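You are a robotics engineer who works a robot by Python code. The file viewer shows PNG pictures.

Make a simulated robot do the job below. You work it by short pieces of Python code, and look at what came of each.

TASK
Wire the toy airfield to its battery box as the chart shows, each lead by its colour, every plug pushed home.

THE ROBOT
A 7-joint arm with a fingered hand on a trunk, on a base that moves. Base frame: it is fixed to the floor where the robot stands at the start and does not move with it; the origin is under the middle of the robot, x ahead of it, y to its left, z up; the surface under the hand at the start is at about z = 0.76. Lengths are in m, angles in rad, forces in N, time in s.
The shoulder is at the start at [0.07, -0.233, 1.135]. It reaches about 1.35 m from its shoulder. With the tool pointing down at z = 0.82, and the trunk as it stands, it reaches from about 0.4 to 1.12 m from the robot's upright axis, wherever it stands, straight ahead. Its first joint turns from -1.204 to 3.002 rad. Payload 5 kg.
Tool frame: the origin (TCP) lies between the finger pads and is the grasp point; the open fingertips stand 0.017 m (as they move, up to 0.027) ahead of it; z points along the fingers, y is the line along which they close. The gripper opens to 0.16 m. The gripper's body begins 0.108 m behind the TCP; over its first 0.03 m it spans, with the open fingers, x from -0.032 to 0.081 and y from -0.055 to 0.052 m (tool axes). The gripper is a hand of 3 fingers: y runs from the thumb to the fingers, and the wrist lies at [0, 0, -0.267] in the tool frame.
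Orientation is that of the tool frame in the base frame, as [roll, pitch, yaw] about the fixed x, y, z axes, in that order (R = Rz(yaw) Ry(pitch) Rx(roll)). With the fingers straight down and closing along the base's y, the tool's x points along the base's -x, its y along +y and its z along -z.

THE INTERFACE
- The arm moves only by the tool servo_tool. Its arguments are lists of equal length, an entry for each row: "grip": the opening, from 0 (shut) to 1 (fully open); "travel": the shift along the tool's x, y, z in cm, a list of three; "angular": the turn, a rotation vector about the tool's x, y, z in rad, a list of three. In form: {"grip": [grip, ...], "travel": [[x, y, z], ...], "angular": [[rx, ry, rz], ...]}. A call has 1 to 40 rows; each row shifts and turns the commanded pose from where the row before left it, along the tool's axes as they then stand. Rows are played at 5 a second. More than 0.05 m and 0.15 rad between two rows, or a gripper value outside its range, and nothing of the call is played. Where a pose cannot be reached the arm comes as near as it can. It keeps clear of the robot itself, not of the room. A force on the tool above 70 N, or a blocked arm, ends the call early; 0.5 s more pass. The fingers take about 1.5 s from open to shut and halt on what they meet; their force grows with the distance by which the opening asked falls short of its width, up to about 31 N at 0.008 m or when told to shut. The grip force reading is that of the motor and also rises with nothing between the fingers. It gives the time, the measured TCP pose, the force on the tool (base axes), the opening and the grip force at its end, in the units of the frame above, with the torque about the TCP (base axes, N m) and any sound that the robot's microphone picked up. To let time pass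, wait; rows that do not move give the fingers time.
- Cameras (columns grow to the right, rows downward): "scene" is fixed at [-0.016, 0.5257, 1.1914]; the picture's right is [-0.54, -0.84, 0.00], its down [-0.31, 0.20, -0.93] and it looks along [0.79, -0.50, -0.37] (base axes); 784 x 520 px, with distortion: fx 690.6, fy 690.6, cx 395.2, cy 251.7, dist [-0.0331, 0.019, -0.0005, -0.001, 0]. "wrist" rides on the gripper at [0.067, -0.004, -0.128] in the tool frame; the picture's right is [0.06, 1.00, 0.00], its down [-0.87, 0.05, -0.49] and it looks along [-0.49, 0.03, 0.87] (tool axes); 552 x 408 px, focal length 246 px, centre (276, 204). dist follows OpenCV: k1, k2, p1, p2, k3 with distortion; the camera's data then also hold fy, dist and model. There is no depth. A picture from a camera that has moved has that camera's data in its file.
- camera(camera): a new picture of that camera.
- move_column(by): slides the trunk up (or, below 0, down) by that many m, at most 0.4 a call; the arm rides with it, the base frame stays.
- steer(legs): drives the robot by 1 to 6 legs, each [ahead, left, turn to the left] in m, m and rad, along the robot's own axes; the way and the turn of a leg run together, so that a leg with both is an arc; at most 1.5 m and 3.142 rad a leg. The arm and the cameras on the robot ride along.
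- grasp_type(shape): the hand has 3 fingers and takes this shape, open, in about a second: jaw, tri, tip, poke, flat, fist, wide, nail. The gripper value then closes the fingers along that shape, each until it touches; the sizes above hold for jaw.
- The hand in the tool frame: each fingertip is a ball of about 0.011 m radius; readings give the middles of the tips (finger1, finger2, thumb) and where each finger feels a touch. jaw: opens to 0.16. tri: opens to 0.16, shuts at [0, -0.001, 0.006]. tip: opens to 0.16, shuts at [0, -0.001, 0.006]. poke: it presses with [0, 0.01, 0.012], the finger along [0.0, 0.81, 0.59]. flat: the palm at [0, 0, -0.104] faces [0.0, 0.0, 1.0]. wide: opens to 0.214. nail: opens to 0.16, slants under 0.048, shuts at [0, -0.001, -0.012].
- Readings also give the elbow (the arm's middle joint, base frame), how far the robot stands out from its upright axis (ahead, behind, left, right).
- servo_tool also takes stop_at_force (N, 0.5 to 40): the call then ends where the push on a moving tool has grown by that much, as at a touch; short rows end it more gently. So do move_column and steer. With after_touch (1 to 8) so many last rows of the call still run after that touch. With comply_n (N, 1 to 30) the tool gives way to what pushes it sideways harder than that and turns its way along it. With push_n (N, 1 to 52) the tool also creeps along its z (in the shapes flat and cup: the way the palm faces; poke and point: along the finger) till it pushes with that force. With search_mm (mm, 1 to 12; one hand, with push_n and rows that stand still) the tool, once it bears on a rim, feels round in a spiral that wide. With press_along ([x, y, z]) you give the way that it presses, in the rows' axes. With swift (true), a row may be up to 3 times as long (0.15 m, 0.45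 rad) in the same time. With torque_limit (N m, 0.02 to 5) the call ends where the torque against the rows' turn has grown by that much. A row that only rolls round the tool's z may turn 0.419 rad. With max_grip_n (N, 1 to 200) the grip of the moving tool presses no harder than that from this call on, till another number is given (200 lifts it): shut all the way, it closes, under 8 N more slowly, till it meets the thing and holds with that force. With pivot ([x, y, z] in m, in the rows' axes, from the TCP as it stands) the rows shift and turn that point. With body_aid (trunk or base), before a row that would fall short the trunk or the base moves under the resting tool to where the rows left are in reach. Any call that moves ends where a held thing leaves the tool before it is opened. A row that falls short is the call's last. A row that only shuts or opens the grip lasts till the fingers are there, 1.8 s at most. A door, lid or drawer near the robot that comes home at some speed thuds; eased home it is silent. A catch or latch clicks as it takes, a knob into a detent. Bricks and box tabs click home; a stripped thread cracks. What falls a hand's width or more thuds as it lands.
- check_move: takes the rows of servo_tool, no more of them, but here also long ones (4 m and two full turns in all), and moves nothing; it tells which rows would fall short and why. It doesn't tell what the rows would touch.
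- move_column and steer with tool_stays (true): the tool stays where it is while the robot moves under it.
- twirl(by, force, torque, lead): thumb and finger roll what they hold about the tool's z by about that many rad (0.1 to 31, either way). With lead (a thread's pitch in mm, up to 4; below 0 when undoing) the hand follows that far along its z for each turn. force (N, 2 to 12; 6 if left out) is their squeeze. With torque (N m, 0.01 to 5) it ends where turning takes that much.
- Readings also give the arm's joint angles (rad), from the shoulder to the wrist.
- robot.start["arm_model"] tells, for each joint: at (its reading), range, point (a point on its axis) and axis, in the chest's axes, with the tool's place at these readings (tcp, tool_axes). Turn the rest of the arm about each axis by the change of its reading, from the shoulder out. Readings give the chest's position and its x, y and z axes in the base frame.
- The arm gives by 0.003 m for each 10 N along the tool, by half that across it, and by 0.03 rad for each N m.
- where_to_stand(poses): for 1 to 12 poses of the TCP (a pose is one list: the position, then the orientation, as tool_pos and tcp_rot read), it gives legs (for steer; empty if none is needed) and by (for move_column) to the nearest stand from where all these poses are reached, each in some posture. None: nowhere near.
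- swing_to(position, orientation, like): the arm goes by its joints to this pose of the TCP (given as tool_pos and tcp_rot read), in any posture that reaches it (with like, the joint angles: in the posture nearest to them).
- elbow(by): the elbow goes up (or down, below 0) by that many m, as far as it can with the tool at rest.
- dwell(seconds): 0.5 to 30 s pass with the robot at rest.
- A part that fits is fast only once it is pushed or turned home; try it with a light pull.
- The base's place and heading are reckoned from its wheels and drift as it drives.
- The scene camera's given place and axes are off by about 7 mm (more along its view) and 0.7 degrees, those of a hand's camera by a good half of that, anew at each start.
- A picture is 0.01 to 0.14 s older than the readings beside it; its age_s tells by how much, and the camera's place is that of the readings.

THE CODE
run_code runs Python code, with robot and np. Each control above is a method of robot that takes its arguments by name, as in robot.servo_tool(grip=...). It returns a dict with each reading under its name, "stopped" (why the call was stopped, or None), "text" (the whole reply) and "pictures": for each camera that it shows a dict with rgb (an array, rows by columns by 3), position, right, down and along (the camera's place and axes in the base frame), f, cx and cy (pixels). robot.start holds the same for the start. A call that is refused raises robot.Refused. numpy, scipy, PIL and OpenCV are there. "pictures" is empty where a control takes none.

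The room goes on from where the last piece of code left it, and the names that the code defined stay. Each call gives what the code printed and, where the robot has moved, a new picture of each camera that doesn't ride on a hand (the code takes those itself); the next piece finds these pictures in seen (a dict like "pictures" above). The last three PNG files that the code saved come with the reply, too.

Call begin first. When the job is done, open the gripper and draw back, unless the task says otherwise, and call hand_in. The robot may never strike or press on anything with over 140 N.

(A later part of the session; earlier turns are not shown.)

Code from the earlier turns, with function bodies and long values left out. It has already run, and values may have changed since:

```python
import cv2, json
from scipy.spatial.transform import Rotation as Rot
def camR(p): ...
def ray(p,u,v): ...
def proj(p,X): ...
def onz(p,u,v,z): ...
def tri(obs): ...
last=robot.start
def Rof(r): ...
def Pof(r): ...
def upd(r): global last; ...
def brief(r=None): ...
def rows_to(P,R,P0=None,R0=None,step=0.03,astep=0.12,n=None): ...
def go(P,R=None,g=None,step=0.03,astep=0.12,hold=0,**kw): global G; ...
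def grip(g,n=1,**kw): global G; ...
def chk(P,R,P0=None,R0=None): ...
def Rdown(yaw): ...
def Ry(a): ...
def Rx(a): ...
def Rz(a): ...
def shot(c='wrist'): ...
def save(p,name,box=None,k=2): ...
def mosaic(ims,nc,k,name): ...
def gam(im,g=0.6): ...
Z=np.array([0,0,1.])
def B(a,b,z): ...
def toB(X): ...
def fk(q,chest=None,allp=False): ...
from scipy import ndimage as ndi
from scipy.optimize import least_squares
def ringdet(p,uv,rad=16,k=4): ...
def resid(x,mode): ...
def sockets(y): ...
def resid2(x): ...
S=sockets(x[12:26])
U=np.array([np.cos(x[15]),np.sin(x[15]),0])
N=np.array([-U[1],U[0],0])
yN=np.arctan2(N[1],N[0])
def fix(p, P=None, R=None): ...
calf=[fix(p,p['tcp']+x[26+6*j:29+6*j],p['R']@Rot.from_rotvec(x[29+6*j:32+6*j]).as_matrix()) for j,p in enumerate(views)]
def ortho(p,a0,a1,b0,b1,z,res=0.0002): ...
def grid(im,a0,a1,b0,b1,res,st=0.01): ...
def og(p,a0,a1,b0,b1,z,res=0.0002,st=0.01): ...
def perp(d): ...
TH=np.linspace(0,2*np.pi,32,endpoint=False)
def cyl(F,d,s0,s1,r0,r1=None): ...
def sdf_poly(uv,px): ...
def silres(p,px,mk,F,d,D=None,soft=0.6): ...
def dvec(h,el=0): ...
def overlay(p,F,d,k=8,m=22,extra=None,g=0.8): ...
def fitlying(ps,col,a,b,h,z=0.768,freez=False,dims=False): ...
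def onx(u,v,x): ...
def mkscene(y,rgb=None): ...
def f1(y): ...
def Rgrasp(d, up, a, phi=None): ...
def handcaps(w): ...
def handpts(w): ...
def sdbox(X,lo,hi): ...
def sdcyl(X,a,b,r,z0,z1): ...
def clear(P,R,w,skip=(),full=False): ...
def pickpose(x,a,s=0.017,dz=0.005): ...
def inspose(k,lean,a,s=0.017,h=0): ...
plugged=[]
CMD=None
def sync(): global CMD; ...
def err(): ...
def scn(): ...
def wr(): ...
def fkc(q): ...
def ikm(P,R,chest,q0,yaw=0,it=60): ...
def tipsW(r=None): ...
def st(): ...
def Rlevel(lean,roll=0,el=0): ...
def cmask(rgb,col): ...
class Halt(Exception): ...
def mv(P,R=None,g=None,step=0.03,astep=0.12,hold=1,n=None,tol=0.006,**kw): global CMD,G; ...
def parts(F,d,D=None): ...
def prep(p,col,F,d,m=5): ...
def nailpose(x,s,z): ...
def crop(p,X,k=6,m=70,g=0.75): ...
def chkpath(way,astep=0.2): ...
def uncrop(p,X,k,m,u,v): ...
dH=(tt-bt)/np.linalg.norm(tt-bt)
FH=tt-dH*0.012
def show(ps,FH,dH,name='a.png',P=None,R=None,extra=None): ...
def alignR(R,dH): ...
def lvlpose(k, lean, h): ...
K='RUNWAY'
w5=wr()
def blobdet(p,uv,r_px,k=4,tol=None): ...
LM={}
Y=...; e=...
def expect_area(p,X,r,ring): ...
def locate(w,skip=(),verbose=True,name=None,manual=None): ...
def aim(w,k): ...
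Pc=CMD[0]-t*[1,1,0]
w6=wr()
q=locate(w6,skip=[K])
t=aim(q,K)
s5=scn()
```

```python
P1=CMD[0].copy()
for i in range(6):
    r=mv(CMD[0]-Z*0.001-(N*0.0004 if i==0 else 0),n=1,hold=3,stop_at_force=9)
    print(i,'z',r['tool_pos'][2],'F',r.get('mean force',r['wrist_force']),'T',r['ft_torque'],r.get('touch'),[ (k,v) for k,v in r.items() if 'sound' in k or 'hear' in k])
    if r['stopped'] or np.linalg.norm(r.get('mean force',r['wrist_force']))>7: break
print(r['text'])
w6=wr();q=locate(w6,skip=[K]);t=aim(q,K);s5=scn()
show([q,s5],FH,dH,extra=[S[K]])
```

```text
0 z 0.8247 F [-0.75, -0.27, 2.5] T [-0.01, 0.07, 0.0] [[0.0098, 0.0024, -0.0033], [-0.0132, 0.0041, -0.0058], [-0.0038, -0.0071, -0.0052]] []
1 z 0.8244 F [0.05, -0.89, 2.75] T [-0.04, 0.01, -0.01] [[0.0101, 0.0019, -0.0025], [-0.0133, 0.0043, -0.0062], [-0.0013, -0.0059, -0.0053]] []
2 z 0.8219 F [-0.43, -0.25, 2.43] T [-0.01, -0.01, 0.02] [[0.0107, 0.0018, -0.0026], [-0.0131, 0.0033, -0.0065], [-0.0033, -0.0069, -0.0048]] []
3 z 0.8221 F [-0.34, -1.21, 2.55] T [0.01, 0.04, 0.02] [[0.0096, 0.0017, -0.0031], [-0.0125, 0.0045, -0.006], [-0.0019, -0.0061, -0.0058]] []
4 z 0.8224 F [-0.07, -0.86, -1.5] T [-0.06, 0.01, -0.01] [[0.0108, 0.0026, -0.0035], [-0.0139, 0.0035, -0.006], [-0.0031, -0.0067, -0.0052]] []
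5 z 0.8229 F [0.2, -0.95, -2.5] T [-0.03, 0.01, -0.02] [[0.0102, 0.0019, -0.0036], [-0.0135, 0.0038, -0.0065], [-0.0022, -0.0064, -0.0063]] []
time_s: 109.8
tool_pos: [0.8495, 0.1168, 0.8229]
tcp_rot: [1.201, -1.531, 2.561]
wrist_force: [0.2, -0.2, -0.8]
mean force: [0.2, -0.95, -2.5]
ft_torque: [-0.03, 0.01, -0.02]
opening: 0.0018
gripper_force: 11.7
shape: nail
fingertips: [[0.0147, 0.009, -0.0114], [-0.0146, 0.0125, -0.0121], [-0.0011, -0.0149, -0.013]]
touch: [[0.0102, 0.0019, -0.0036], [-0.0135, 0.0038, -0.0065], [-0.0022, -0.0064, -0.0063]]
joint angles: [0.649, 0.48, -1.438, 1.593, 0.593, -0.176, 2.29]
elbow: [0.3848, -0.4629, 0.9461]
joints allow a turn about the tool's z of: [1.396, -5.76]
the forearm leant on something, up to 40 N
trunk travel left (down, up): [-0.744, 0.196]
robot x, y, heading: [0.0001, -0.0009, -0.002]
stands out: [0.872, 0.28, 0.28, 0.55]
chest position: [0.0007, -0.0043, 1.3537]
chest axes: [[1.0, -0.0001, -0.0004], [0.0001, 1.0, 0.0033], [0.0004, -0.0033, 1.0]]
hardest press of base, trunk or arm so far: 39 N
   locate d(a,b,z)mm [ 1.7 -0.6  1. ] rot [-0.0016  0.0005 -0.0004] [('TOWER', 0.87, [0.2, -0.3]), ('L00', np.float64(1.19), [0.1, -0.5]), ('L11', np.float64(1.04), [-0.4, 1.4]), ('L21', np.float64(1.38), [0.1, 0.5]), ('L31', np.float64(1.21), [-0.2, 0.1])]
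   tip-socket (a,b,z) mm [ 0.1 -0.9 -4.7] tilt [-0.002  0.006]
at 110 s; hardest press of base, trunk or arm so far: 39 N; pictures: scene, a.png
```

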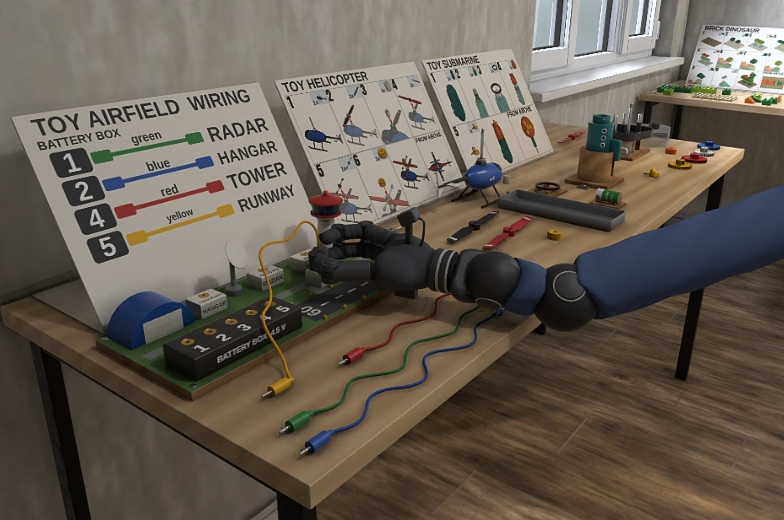

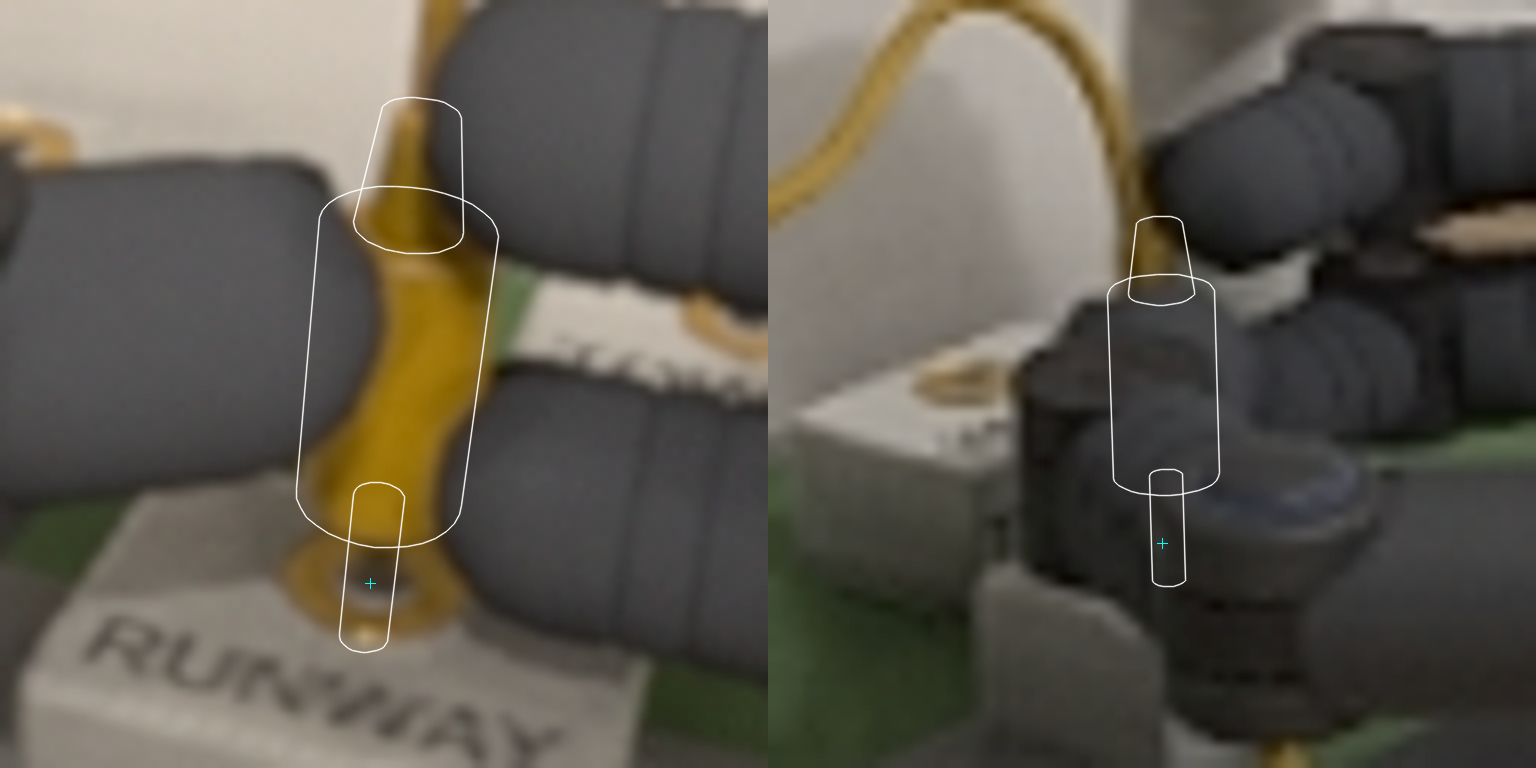

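```python
def about(Pp,rv,P=None,R=None):
    P=CMD[0] if P is None else P;R=CMD[1] if R is None else R
    Q=Rot.from_rotvec(rv).as_matrix();return Pp+Q@(P-Pp),Q@R
P,R=about(S[K],CMD[1][:,1]*0.04,CMD[0]+Z*0.003)
print('wrist rises',(P-R[:,2]*0.267-(CMD[0]-CMD[1][:,2]*0.267))[2])
if (P-R[:,2]*0.267)[2]<CMD[0][2]+0.005: P,R=about(S[K],-CMD[1][:,1]*0.04,CMD[0]+Z*0.003)
r=mv(P,R,n=2,hold=3);print(r['text'])
r=upd(robot.dwell(seconds=0.5));print(r['text'])
w6=wr();q=locate(w6,skip=[K]);t=aim(q,K);s5=scn()
show([q,s5],FH,dH,extra=[S[K]]);save(s5,'b.png',(380,200,660,360),5)
```

```text
wrist rises -0.007475828587920397
time_s: 110.9
tool_pos: [0.8509, 0.1169, 0.8203]
tcp_rot: [2.296, -1.526, 1.466]
wrist_force: [-1.1, -0.8, -6.8]
mean force: [-1.33, -1.69, -4.62]
ft_torque: [-0.01, -0.05, -0.02]
opening: 0.0015
gripper_force: 12.2
shape: nail
fingertips: [[0.0141, 0.0085, -0.0118], [-0.0146, 0.0125, -0.0121], [-0.0011, -0.0149, -0.013]]
touch: [[0.0103, 0.0021, -0.0039], [-0.0132, 0.0045, -0.0061], [-0.0023, -0.0062, -0.0052]]
joint angles: [0.656, 0.49, -1.433, 1.623, 0.562, -0.232, 2.29]
elbow: [0.3865, -0.464, 0.9535]
joints allow a turn about the tool's z of: [1.396, -5.76]
the forearm leant on something, up to 39 N
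trunk travel left (down, up): [-0.744, 0.196]
robot x, y, heading: [0.0001, -0.0009, -0.002]
stands out: [0.872, 0.28, 0.28, 0.554]
chest position: [0.0059, -0.0042, 1.3534]
chest axes: [[1.0, 0.0001, -0.0043], [-0.0001, 1.0, 0.003], [0.0043, -0.003, 1.0]]
hardest press of base, trunk or arm so far: 39 N
time_s: 111.4
tool_pos: [0.8509, 0.1169, 0.8208]
tcp_rot: [2.277, -1.525, 1.484]
wrist_force: [-2.1, -1.1, -5.7]
mean force: [-1.24, -1.16, -6.67]
ft_torque: [-0.05, -0.02, -0.03]
opening: 0.0015
gripper_force: 11.8
shape: nail
fingertips: [[0.0141, 0.0085, -0.0118], [-0.0146, 0.0125, -0.0121], [-0.0011, -0.0149, -0.013]]
touch: [[0.0101, 0.0016, -0.0044], [-0.0132, 0.0043, -0.0058], [-0.0018, -0.006, -0.0055]]
joint angles: [0.656, 0.49, -1.433, 1.623, 0.564, -0.23, 2.29]
elbow: [0.3865, -0.464, 0.9535]
trunk travel left (down, up): [-0.744, 0.196]
robot x, y, heading: [0.0001, -0.0009, -0.002]
stands out: [0.872, 0.28, 0.28, 0.554]
chest position: [0.0058, -0.0042, 1.3536]
chest axes: [[1.0, 0.0, -0.0043], [0.0, 1.0, 0.003], [0.0043, -0.003, 1.0]]
hardest press of base, trunk or arm so far: 39 N
   locate d(a,b,z)mm [ 1.1 -0.2  0.7] rot [-0.0024  0.0005  0.001 ] [('RADAR', 1.27, [0.1, -0.3]), ('L00', np.float64(1.2), [-0.0, -0.4]), ('L11', np.float64(1.08), [-0.2, 1.1]), ('L21', np.float64(1.41), [0.1, 0.3]), ('L31', np.float64(1.25), [-0.1, 0.1])]
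   tip-socket (a,b,z) mm [-0.1 -1.4 -6.8] tilt [ 0.005 -0.039]
at 111 s; hardest press of base, trunk or arm so far: 39 N; pictures: scene, a.png, b.png
```

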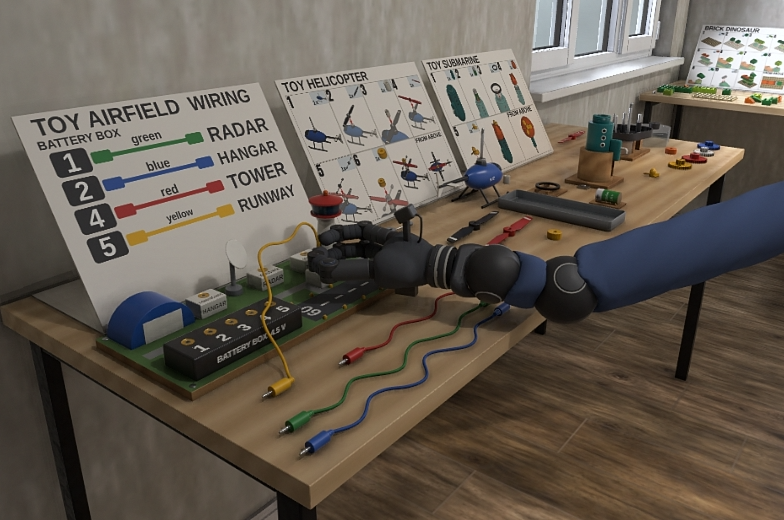

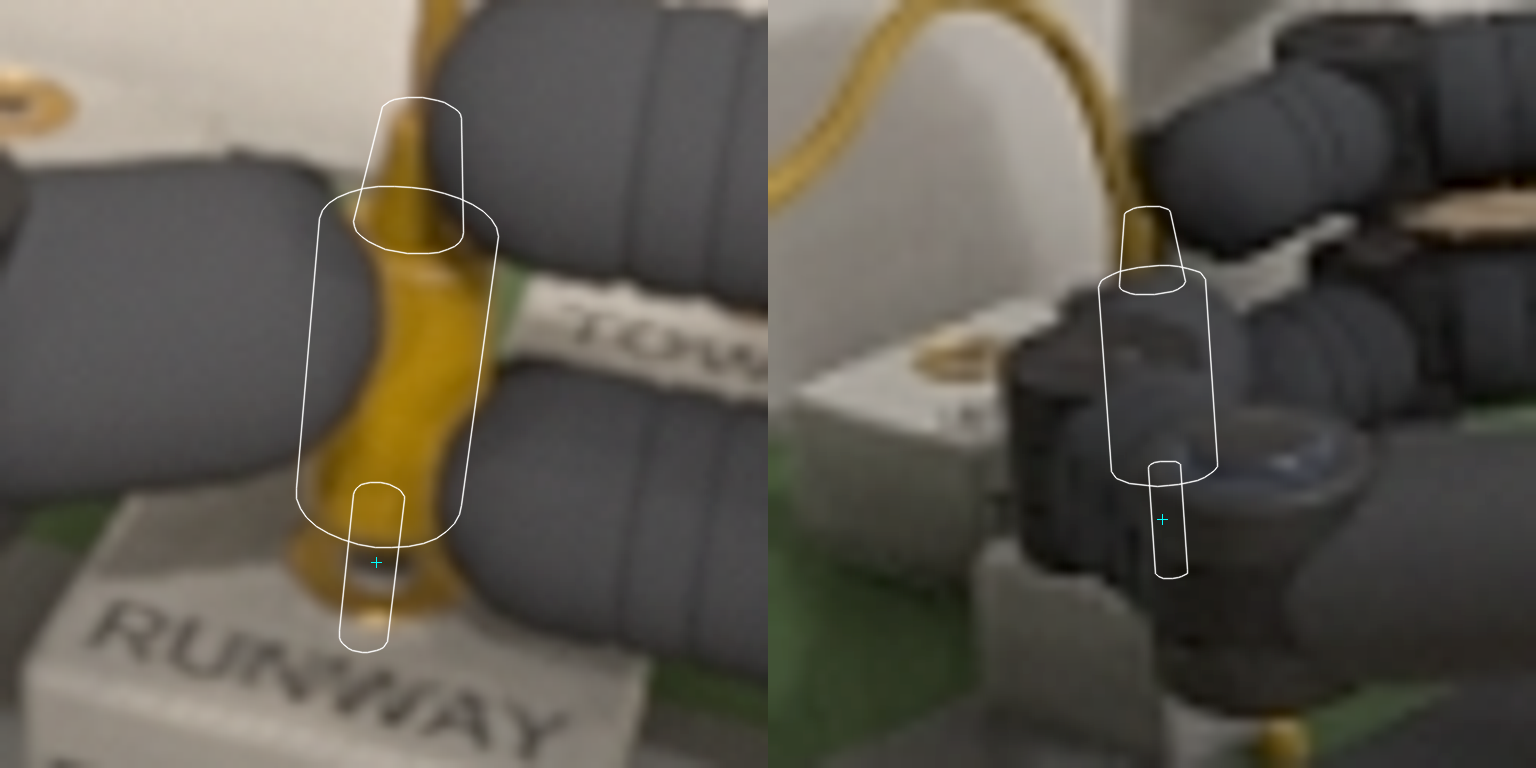

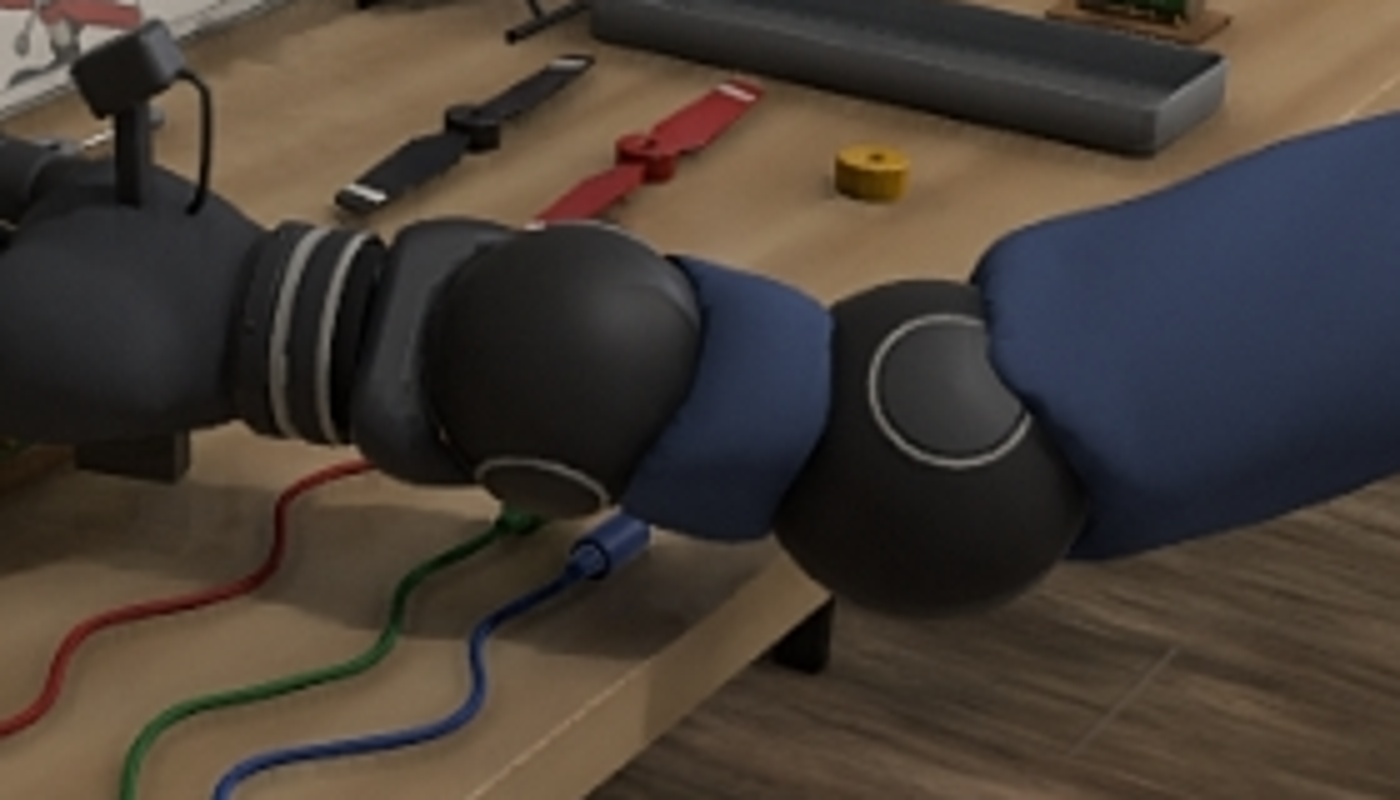

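```python
def upd(r):
    global last
    if 'tool_pos' in r: last=r
    for ln in r['text'].split('\n'):
        if any(w in ln for w in ('leant','sound','heard','click','thud','bump','struck')): print('  !!',ln)
    if 'leant' in r['text']: sync();raise Halt('leant')
    return r
def line(r): print('   z',r['tool_pos'][2],'F',r.get('mean force',r['wrist_force']),'T',r['ft_torque'],'gf',r['gripper_force'],r.get('touch'))
for i in range(6):
    r=mv(CMD[0]-Z*0.001-(N*0.0003 if i==0 else 0),n=1,hold=3);line(r)
    if r['stopped'] or r['mean force'][2]>6: break
w6=wr();q=locate(w6,skip=[K]);t=aim(q,K);s5=scn()
show([q,s5],FH,dH,extra=[S[K]])
```

```text
z 0.8212 F [-0.75, -0.01, -2.6] T [0.01, -0.01, -0.02] gf 11.8 [[0.01, 0.0018, -0.004], [-0.0132, 0.0039, -0.0059], [-0.0022, -0.0073, -0.0056]]
   z 0.8211 F [-1.16, -1.26, 2.89] T [-0.01, 0.0, 0.02] gf 12.1 [[0.0104, 0.0023, -0.0042], [-0.0123, 0.0043, -0.0061], [-0.0021, -0.0059, -0.0061]]
   z 0.821 F [-2.28, -0.3, 5.1] T [0.01, 0.06, 0.04] gf 12.1 [[0.0112, 0.002, -0.0044], [-0.0133, 0.0043, -0.0052], [-0.0033, -0.0082, -0.0048]]
   z 0.8208 F [-2.77, -1.44, 5.49] T [-0.01, 0.04, -0.04] gf 11.8 [[0.0108, 0.0021, -0.0038], [-0.0129, 0.0044, -0.0058], [-0.0016, -0.0071, -0.0064]]
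   z 0.8207 F [-1.95, -0.18, 7.17] T [0.02, 0.05, 0.01] gf 12.1 [[0.011, 0.0024, -0.0036], [-0.0126, 0.0042, -0.0068], [-0.0022, -0.0075, -0.0055]]
   locate d(a,b,z)mm [1.2 0.2 0.6] rot [-0.0019  0.0003  0.001 ] [('RADAR', 1.25, [0.1, -0.2]), ('L00', np.float64(1.2), [-0.1, -0.5]), ('L11', np.float64(0.86), [0.3, 1.7]), ('L21', np.float64(1.44), [0.0, 0.3]), ('L31', np.float64(1.25), [-0.1, 0.1])]
   tip-socket (a,b,z) mm [ 0.2 -1.  -7. ] tilt [ 0.002 -0.038]
at 116 s; hardest press of base, trunk or arm so far: 39 N; pictures: scene, a.png
```

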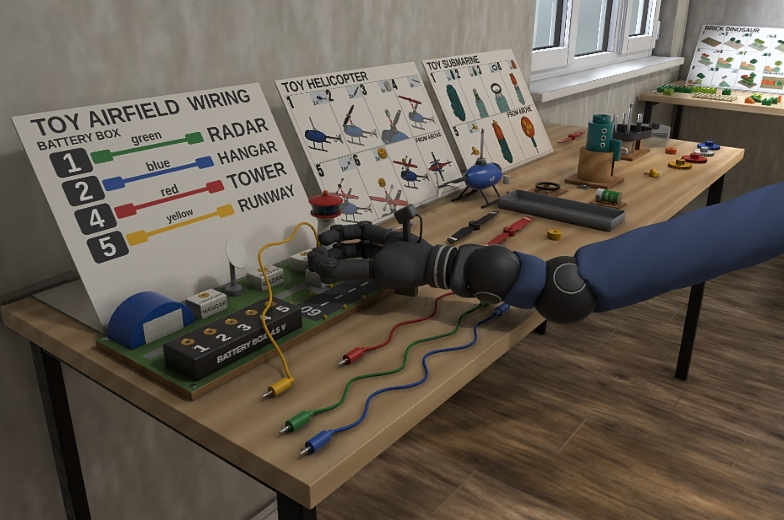

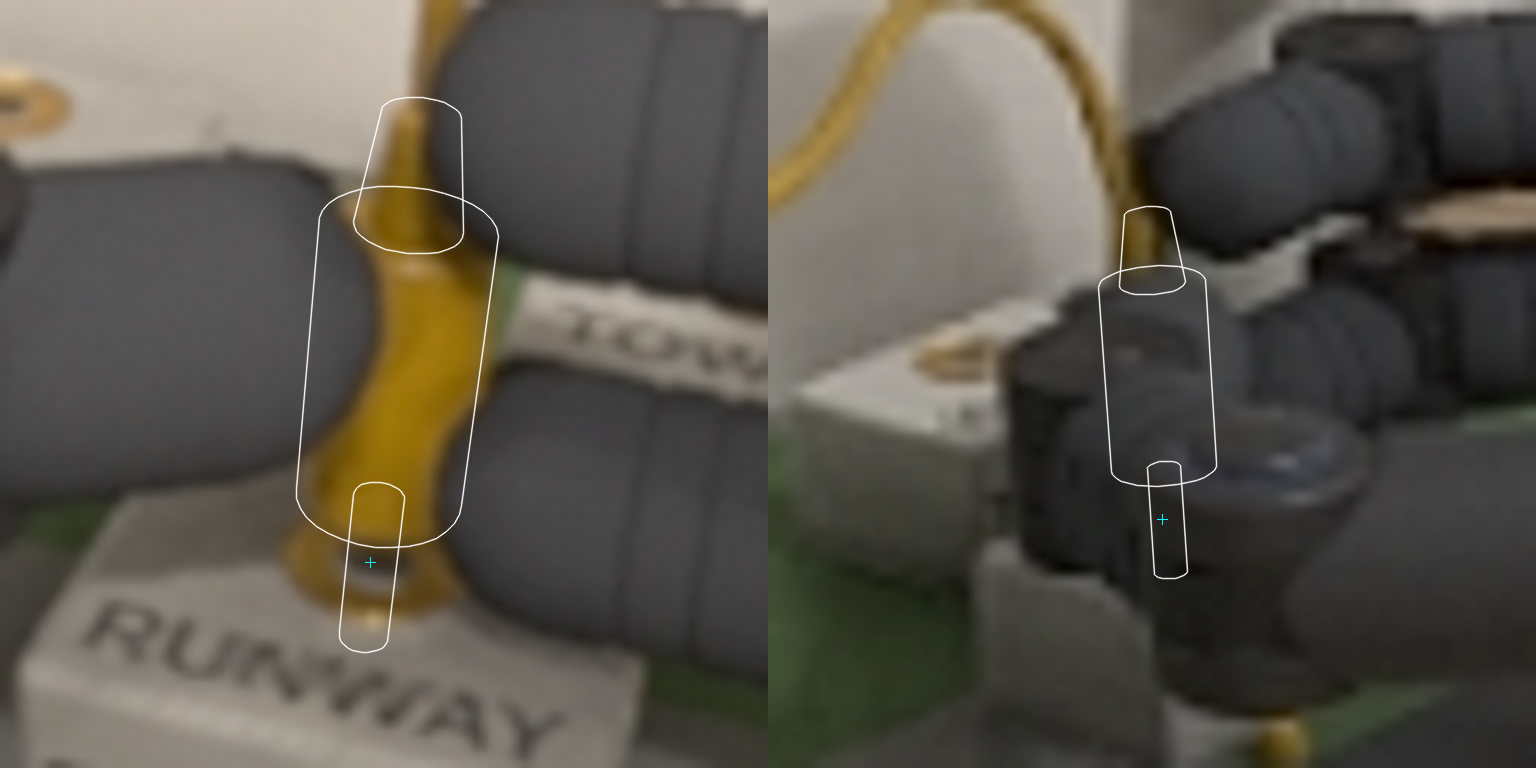

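```python
r=mv(CMD[0]+Z*0.0022,n=1,hold=2);line(r)
r=grip(0.17,3);st()
r=mv(CMD[0]-CMD[1][:,2]*0.03+Z*0.008,step=0.008,hold=2);line(r)
w6=wr();q=locate(w6,skip=[K]);s5=scn()
mosaic([overlay(q,S[K]+Z*0.007,-Z,k=8,m=48),overlay(s5,S[K]+Z*0.007,-Z,k=12,m=32)],2,1,'a.png')
```

```text
z 0.8208 F [-1.33, -0.34, 3.63] T [0.0, -0.01, 0.0] gf 12.1 [[0.0107, 0.0016, -0.0042], [-0.0134, 0.0047, -0.0063], [-0.0029, -0.0066, -0.0048]]
t 118.4 pos [0.8505, 0.1167, 0.8202] rot [2.298, -1.524, 1.462] F [0.0, -0.1, 0.3] T [-0.04, -0.01, -0.05] open 0.0249 gf 0.1 stop None
   tips [[0.0142, 0.0237, -0.0105], [-0.0154, 0.024, -0.0108], [-0.001, -0.0262, -0.0126]] q [0.654, 0.49, -1.429, 1.62, 0.56, -0.227, 2.292] {'mean force': [-0.45, -0.04, 0.8], "joints allow a turn about the tool's z of": [1.396, -5.76], 'hardest press of base, trunk or arm so far': '39 N'}
   tipsB [[0.2974, 0.0483, 0.8355], [0.299, 0.0475, 0.806], [0.2504, 0.0333, 0.8187]]
   z 0.8286 F [-0.31, -0.39, 0.03] T [0.02, -0.01, 0.0] gf 0.0 None
   locate d(a,b,z)mm [1.6 0.6 0.9] rot [-0.0017 -0.0004  0.0008] [('5', 1.31, [-0.1, -0.0]), ('RADAR', 0.96, [0.0, -0.1]), ('L11', np.float64(1.27), [0.2, 0.8]), ('L20', np.float64(1.39), [-0.6, -0.9]), ('L21', np.float64(1.42), [0.2, 0.6]), ('L30', np.float64(1.34), [-0.0, -0.4]), ('L31', np.float64(1.22), [0.3, 0.4]), ('L41', np.float64(1.25), [0.2, 0.3])]
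at 120 s; hardest press of base, trunk or arm so far: 39 N; pictures: scene, a.png
```

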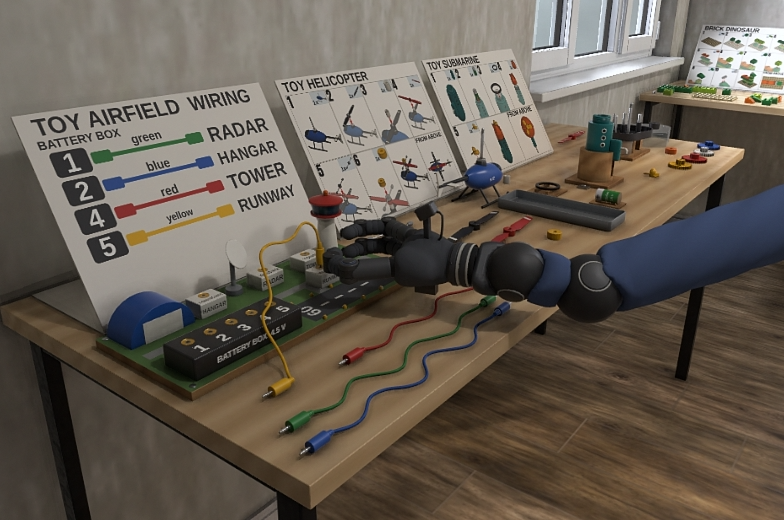

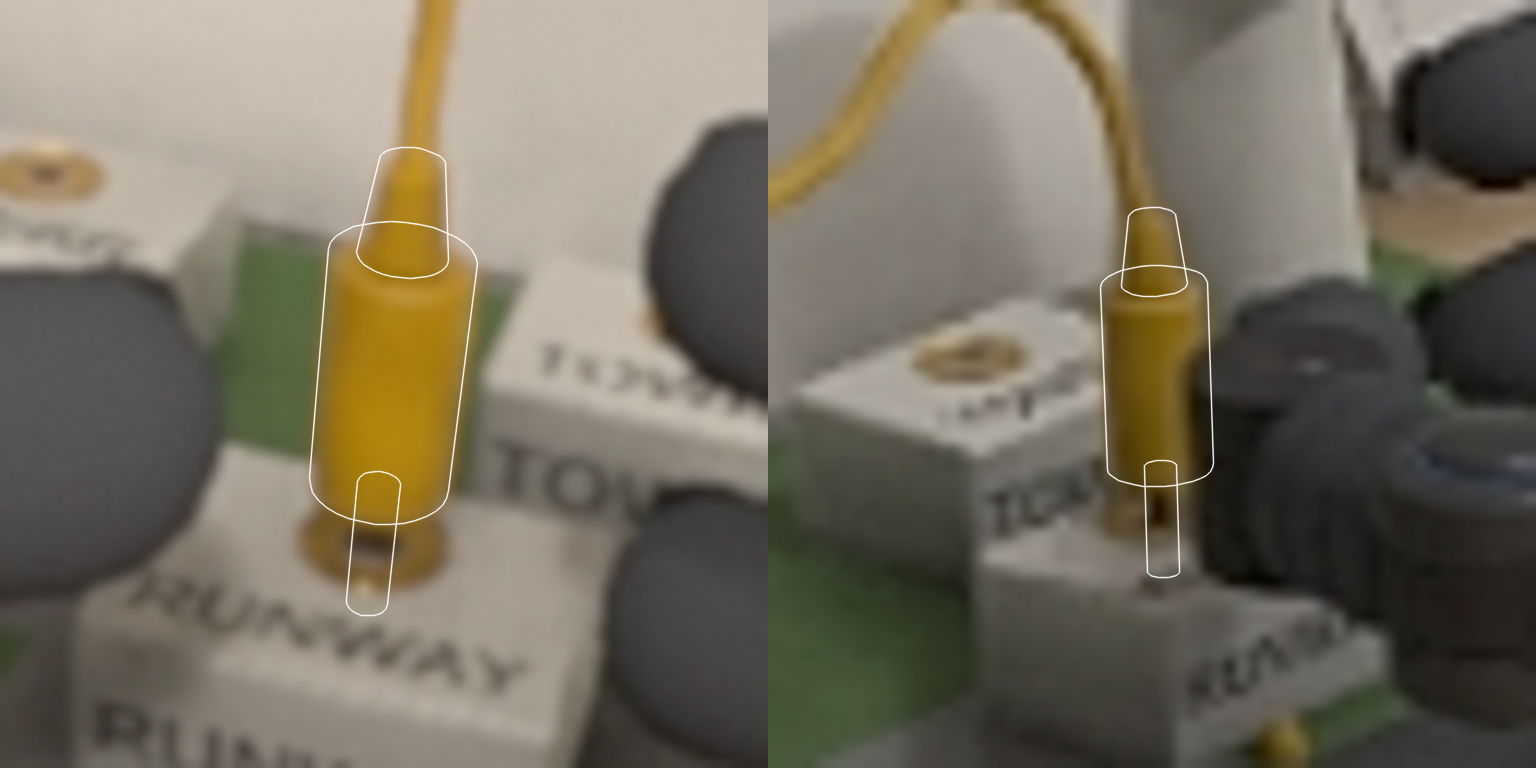

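```python
mv(CMD[0]-CMD[1][:,2]*0.04+Z*0.07,step=0.02)
Rv=Rdown(yN+np.pi/2-0.15)
GV=np.array([0,0.0045,0.0055])
def vpose(k,R,hs): return S[k]+Z*hs-R@GV
P=vpose(K,Rv,0.12)
print(chkpath([(P,Rv),(P-Z*0.11,Rv)]),clear(vpose(K,Rv,0.017),Rv,0.035))
mv(P,Rv,astep=0.1,hold=1);err()
r=upd(robot.grasp_type(shape='tri'));r=grip(0.2,2);st()
w6=wr();q=locate(w6,skip=[K]);save(q,'w.png')
```

```text
(12, 'every row is in reach') {'boxRUNWAY': (8.2, 6), 'boxTOWER': (9.8, 3), 'tower': (21.4, 5), 'boxRADAR': (22.8, 0)}
   meas-cmd mm (a,b,z) [0.1 0.6 0.4] rot [ 0.0006 -0.     -0.0017]
t 129.5 pos [0.8396, 0.1134, 0.9201] rot [3.141, 0.001, 1.784] F [0.2, -1.1, 0.4] T [0.0, 0.02, -0.02] open 0.0315 gf 0.1 stop None
   tips [[0.0157, 0.0251, 0.0063], [-0.0149, 0.0253, 0.0061], [-0.0004, -0.0274, 0.0033]] q [1.639, 0.093, -1.848, 1.304, -1.326, 0.131, 2.576] {'mean force': [0.11, 0.0, -0.07], "joints allow a turn about the tool's z of": [0.349, -5.934], 'hardest press of base, trunk or arm so far': '39 N'}
   tipsB [[0.2599, 0.0679, 0.9138], [0.2902, 0.0636, 0.914], [0.2681, 0.0136, 0.9168]]
   locate d(a,b,z)mm [ 1.1  0.7 -0.1] rot [-0.001  0.     0.001] [('RADAR', 1.1, [-0.0, -0.1]), ('TOWER', 0.92, [-0.1, 0.5]), ('L00', np.float64(1.31), [0.0, -0.2]), ('L01', np.float64(1.14), [0.0, 0.1]), ('L10', np.float64(1.24), [-0.2, -0.2]), ('L11', np.float64(1.16), [-0.1, 0.0]), ('L20', np.float64(1.18), [0.1, -0.2]), ('L21', np.float64(1.19), [0.1, 0.0]), ('L30', np.float64(1.34), [0.7, -0.1]), ('L31', np.float64(1.12), [0.1, 0.1]), ('L41', np.float64(1.29), [0.2, -0.0]), ('L51', np.float64(1.32), [0.1, -0.1])]
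at 129 s; hardest press of base, trunk or arm so far: 39 N; pictures: scene, w.png
```

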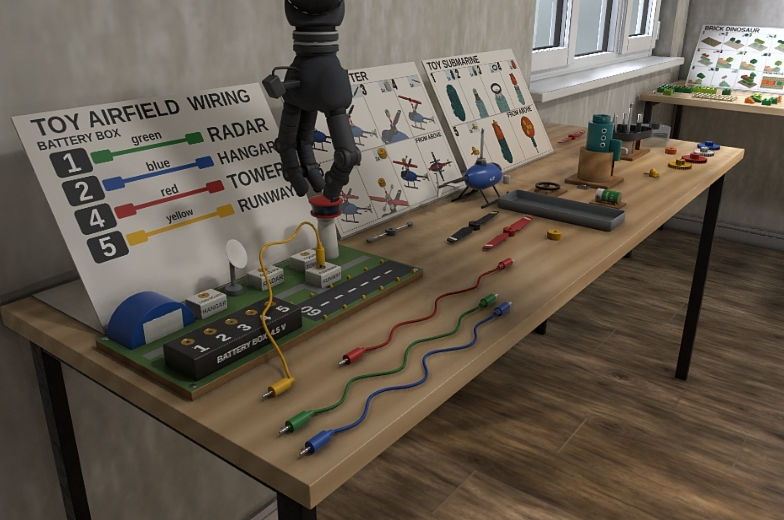

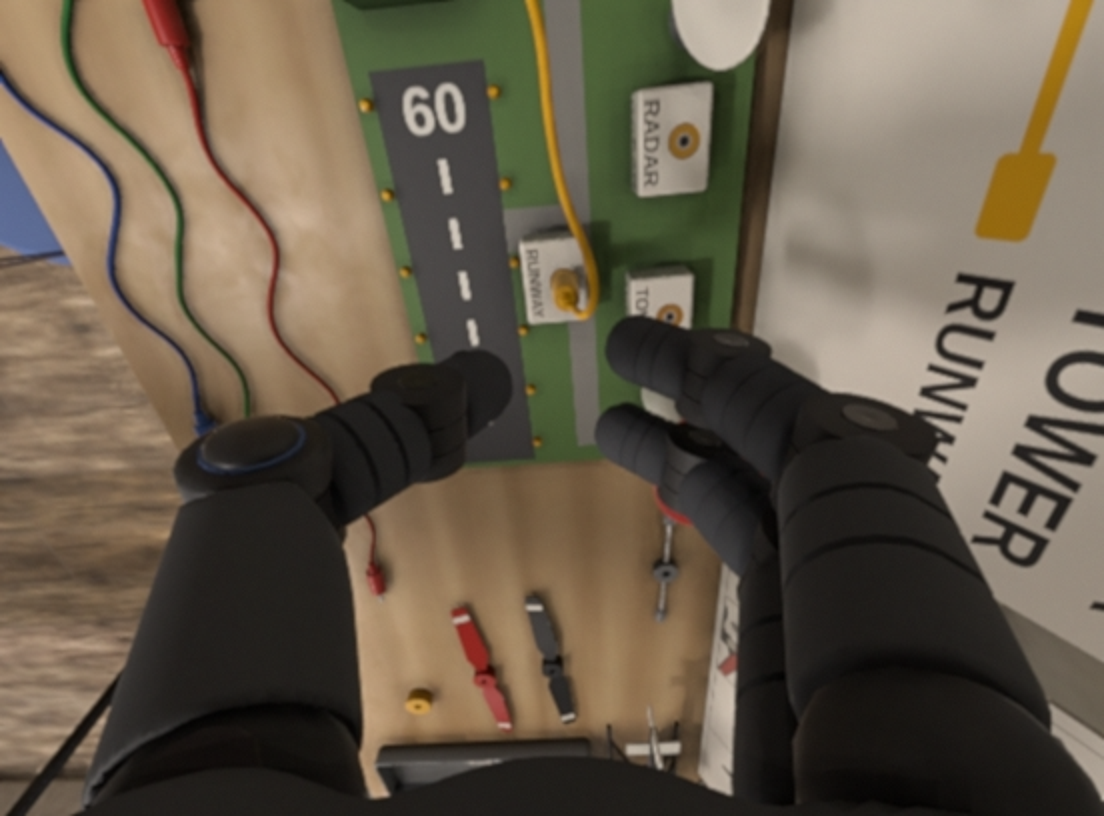

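```python
mv(vpose(K,Rv,0.055)+Rv[:,1]*0.008,Rv,g=0.25,step=0.012,stop_at_force=5);line(last)
mv(vpose(K,Rv,0.0235),Rv,step=0.008,hold=2,stop_at_force=5);line(last);err()
r=grip(0.15,2)
w6=wr();q=locate(w6,skip=[K]);s5=scn()
print('plug in hand',q['R'].T@(S[K]+Z*0.0235-q['tcp']))
mosaic([overlay(q,S[K]+Z*0.0065,-Z,k=8,m=48),overlay(s5,S[K]+Z*0.0065,-Z,k=12,m=32)],2,1,'a.png');st()
```

```text
z 0.8557 F [0.6, 0.0, 0.3] T [0.0, 0.01, 0.02] gf 0.1 None
   z 0.8237 F [-0.06, -0.45, 0.12] T [-0.01, -0.02, -0.02] gf 0.0 None
   meas-cmd mm (a,b,z) [-0.8  1.6  0.5] rot [-0.0006 -0.001  -0.0017]
   locate d(a,b,z)mm [1.3 0.5 0.9] rot [0.0005 0.0009 0.0002] [('RADAR', 1.17, [0.0, 0.1]), ('L00', np.float64(1.16), [-0.1, -0.2]), ('L01', np.float64(1.14), [-0.0, 0.3]), ('L10', np.float64(1.11), [-0.6, -0.1]), ('L11', np.float64(1.1), [0.0, 0.2]), ('L20', np.float64(1.13), [0.1, 0.1]), ('L21', np.float64(0.99), [0.5, 0.0]), ('L31', np.float64(0.58), [-0.2, -0.8]), ('L41', np.float64(1.1), [0.2, 0.2]), ('L51', np.float64(1.02), [0.2, -0.2])]
plug in hand [0.0002 0.0032 0.0067]
t 136.2 pos [0.8416, 0.1148, 0.8239] rot [3.141, 0.001, 1.784] F [0.0, -0.1, -0.1] T [0.0, -0.01, 0.02] open 0.0238 gf 0.0 stop None
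   tips [[0.0146, 0.0219, 0.0063], [-0.0152, 0.0224, 0.0058], [-0.0002, -0.0224, 0.0052]] q [1.583, 0.058, -1.963, 1.253, -1.201, 0.126, 2.574] {'mean force': [-0.12, 0.01, -0.06], "joints allow a turn about the tool's z of": [0.524, -5.934], 'hardest press of base, trunk or arm so far': '39 N'}
   tipsB [[0.2599, 0.067, 0.8176], [0.2894, 0.0631, 0.8181], [0.268, 0.021, 0.8187]]
at 136 s; hardest press of base, trunk or arm so far: 39 N; pictures: scene, a.png
```

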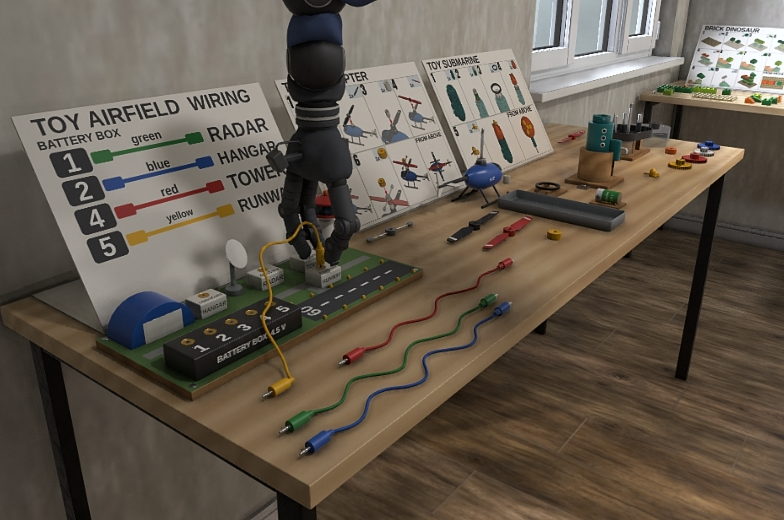

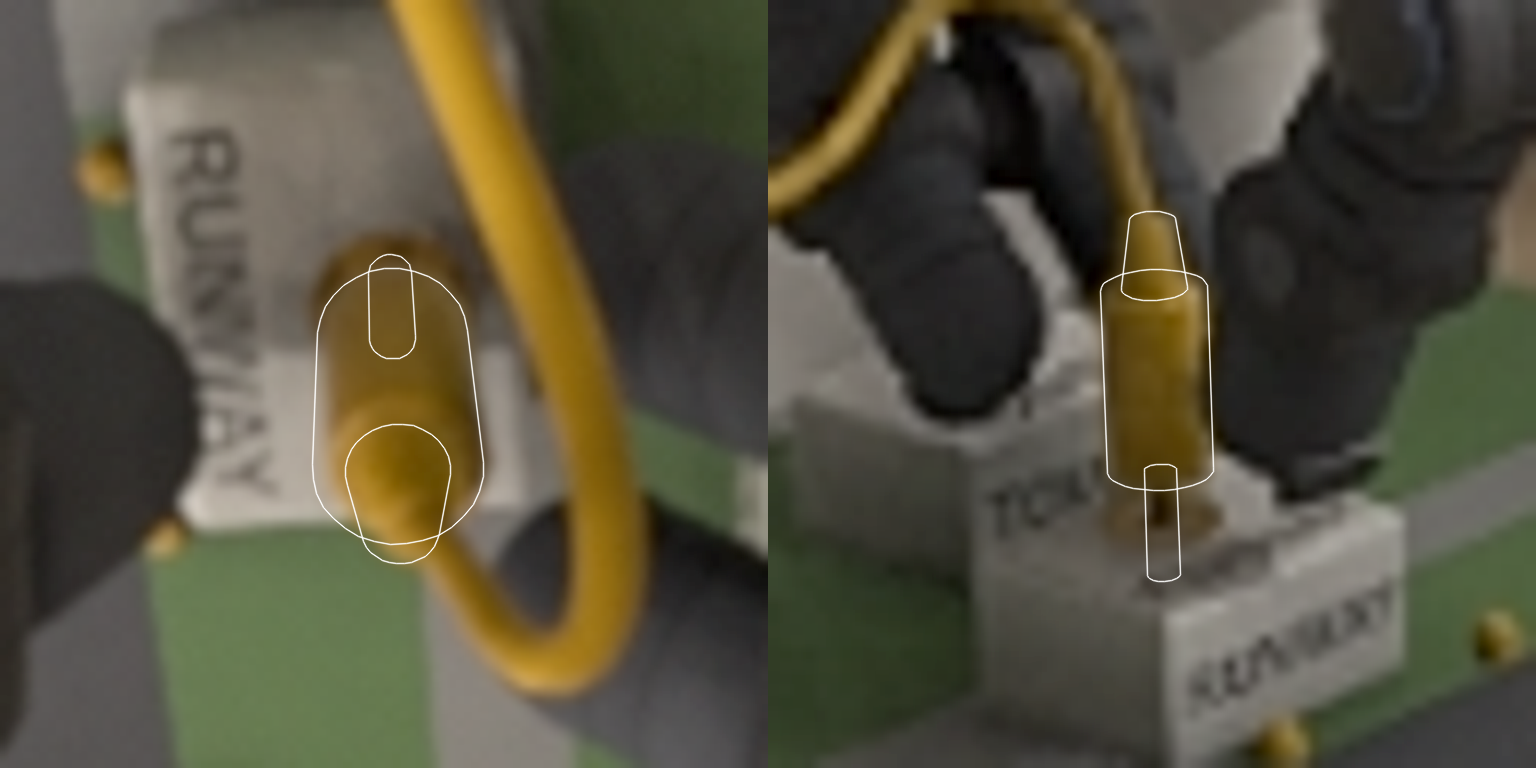

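```python
r=grip(0.0,4,max_grip_n=7);st()
r=grip(0.0,4,max_grip_n=18);st()
w6=wr();q=locate(w6,skip=[K],verbose=False);s5=scn()
print('plug in hand',q['R'].T@(S[K]+Z*0.0235-q['tcp']))
mosaic([overlay(q,S[K]+Z*0.0065,-Z,k=8,m=48),overlay(s5,S[K]+Z*0.0065,-Z,k=12,m=32)],2,1,'a.png')
```

```text
t 138.2 pos [0.8411, 0.1143, 0.8233] rot [-3.141, 0.001, 1.784] F [-2.1, 0.3, -0.7] T [-0.02, 0.02, -0.02] open 0.0 gf 7.1 stop None
   tips [[0.0154, 0.0086, 0.0062], [-0.0151, 0.0069, 0.0053], [0.0, -0.0103, 0.004]] q [1.583, 0.059, -1.963, 1.253, -1.201, 0.126, 2.574] {'mean force': [-0.72, -0.26, 0.24], 'touch': [[0.0064, 0.0069, 0.0062], [-0.0053, 0.0071, 0.0054], [0.0003, -0.0011, 0.0053]], "joints allow a turn about the tool's z of": [0.524, -5.934], 'hardest press of base, trunk or arm so far': '39 N'}
   tipsB [[0.2574, 0.0533, 0.8171], [0.2873, 0.0471, 0.818], [0.2699, 0.0323, 0.8193]]
t 139.2 pos [0.8396, 0.1123, 0.8245] rot [-3.139, 0.001, 1.784] F [-6.7, -0.5, 0.3] T [0.01, 0.07, 0.04] open 0.0 gf 18.1 stop None
   tips [[0.0154, 0.0026, 0.0037], [-0.0149, 0.0016, 0.0027], [-0.0001, -0.0086, 0.0037]] q [1.583, 0.059, -1.963, 1.255, -1.201, 0.127, 2.574] {'mean force': [-4.66, -1.18, -0.12], 'touch': [None, None, [-0.0003, 0.0014, 0.003]], "joints allow a turn about the tool's z of": [0.524, -5.934], 'hardest press of base, trunk or arm so far': '39 N'}
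   tipsB [[0.2579, 0.0452, 0.8208], [0.2877, 0.0398, 0.8218], [0.2716, 0.0319, 0.8208]]
plug in hand [0.0004 0.0051 0.0058]
at 139 s; hardest press of base, trunk or arm so far: 39 N; pictures: scene, a.png
```

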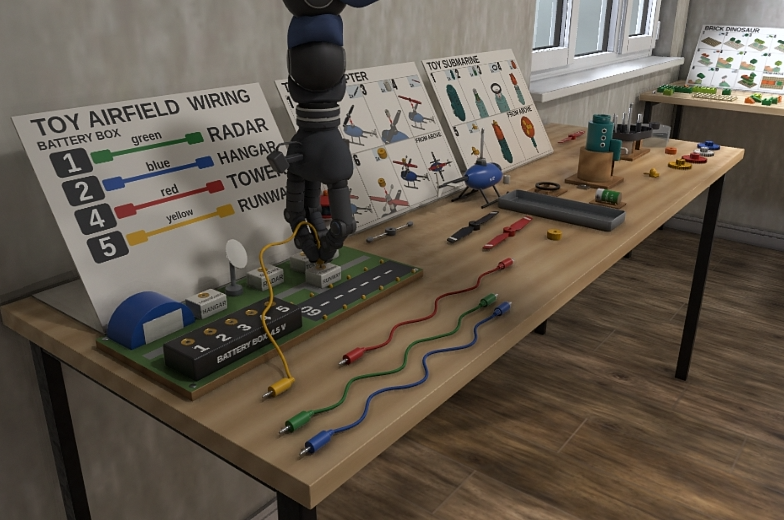

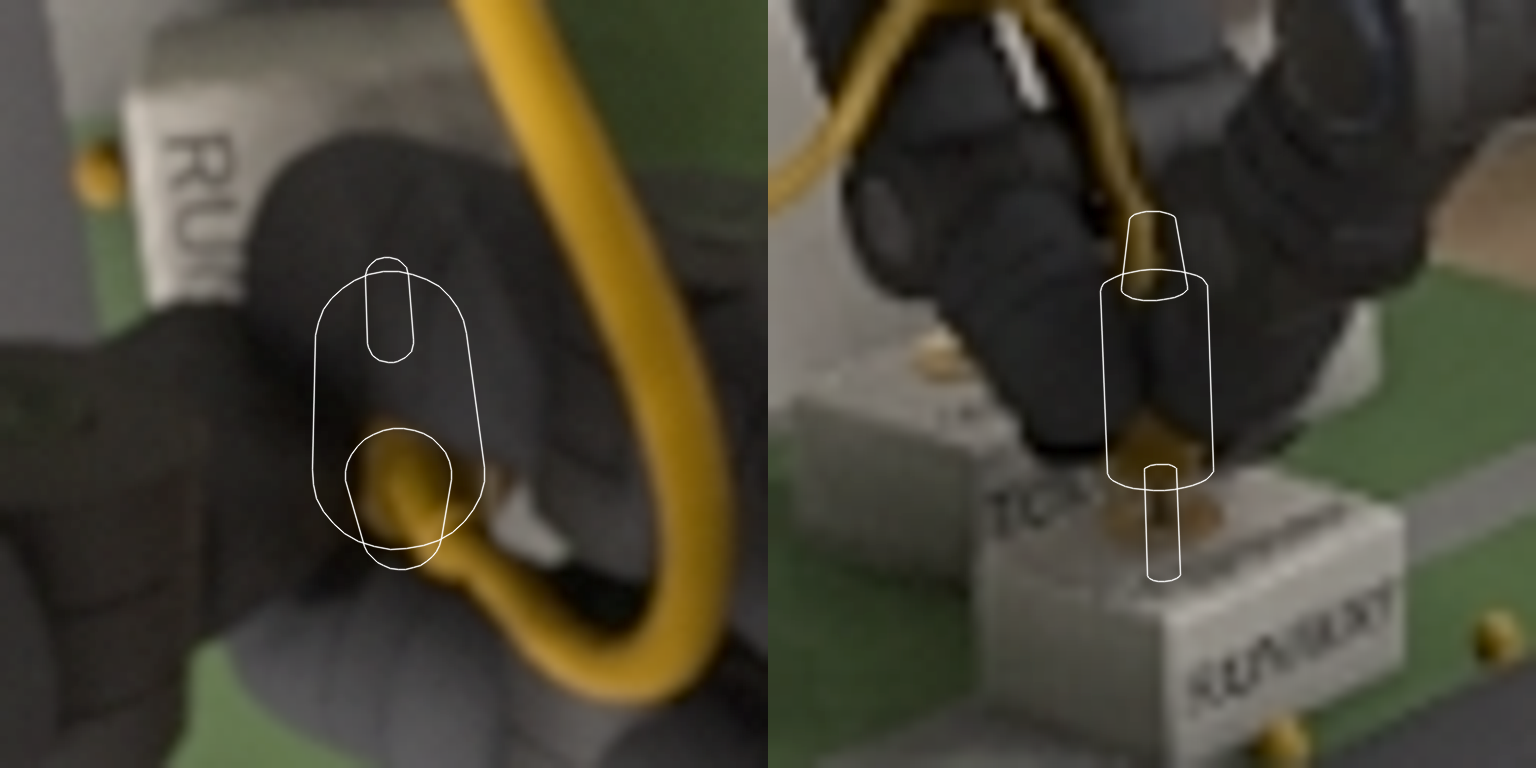

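```python
r=grip(0.15,2);line(r)
r=upd(robot.grasp_type(shape='tip')) if False else r
GP=np.array([0.0077,0.0,0.0052])
w6=wr();q=locate(w6,skip=[K],verbose=False);c=q['R'].T@(S[K]+Z*0.0235-q['tcp']);print(c)
mv(CMD[0]+CMD[1]@(c-GP),step=0.003,hold=2)
w6=wr();q=locate(w6,skip=[K],verbose=False);c=q['R'].T@(S[K]+Z*0.0235-q['tcp']);print(c)
s5=scn()
mosaic([overlay(q,S[K]+Z*0.0065,-Z,k=8,m=48),overlay(s5,S[K]+Z*0.0065,-Z,k=12,m=32)],2,1,'a.png')
r=grip(0.0,4,max_grip_n=7);st()
w6=wr();q=locate(w6,skip=[K],verbose=False);s5=scn()
print('plug in hand',q['R'].T@(S[K]+Z*0.0235-q['tcp']))
mosaic([overlay(q,S[K]+Z*0.0065,-Z,k=8,m=48),overlay(s5,S[K]+Z*0.0065,-Z,k=12,m=32)],2,1,'b.png')
```

```text
z 0.8243 F [-2.18, -0.27, 0.01] T [0.05, 0.02, 0.01] gf 0.0 None
[0.0007 0.0048 0.0057]
[ 0.0065 -0.0008  0.0054]
t 143.9 pos [0.846, 0.109, 0.8234] rot [3.141, 0.001, 1.784] F [-1.1, 0.3, 0.1] T [0.02, -0.01, -0.02] open 0.003 gf 7.5 stop None
   tips [[0.0149, 0.0117, 0.0063], [-0.0151, 0.0043, 0.0049], [0.0002, -0.014, 0.0044]] q [1.581, 0.063, -1.965, 1.243, -1.201, 0.127, 2.562] {'mean force': [-0.39, 0.12, 0.06], 'touch': [[0.0103, 0.0062, 0.0071], None, [0.0035, -0.0054, 0.0053]], "joints allow a turn about the tool's z of": [0.524, -5.934], 'hardest press of base, trunk or arm so far': '39 N'}
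   tipsB [[0.2651, 0.059, 0.8171], [0.2937, 0.0472, 0.8185], [0.2758, 0.0314, 0.819]]
plug in hand [ 0.0065 -0.0009  0.0056]
at 144 s; hardest press of base, trunk or arm so far: 39 N; pictures: scene, a.png, b.png
```

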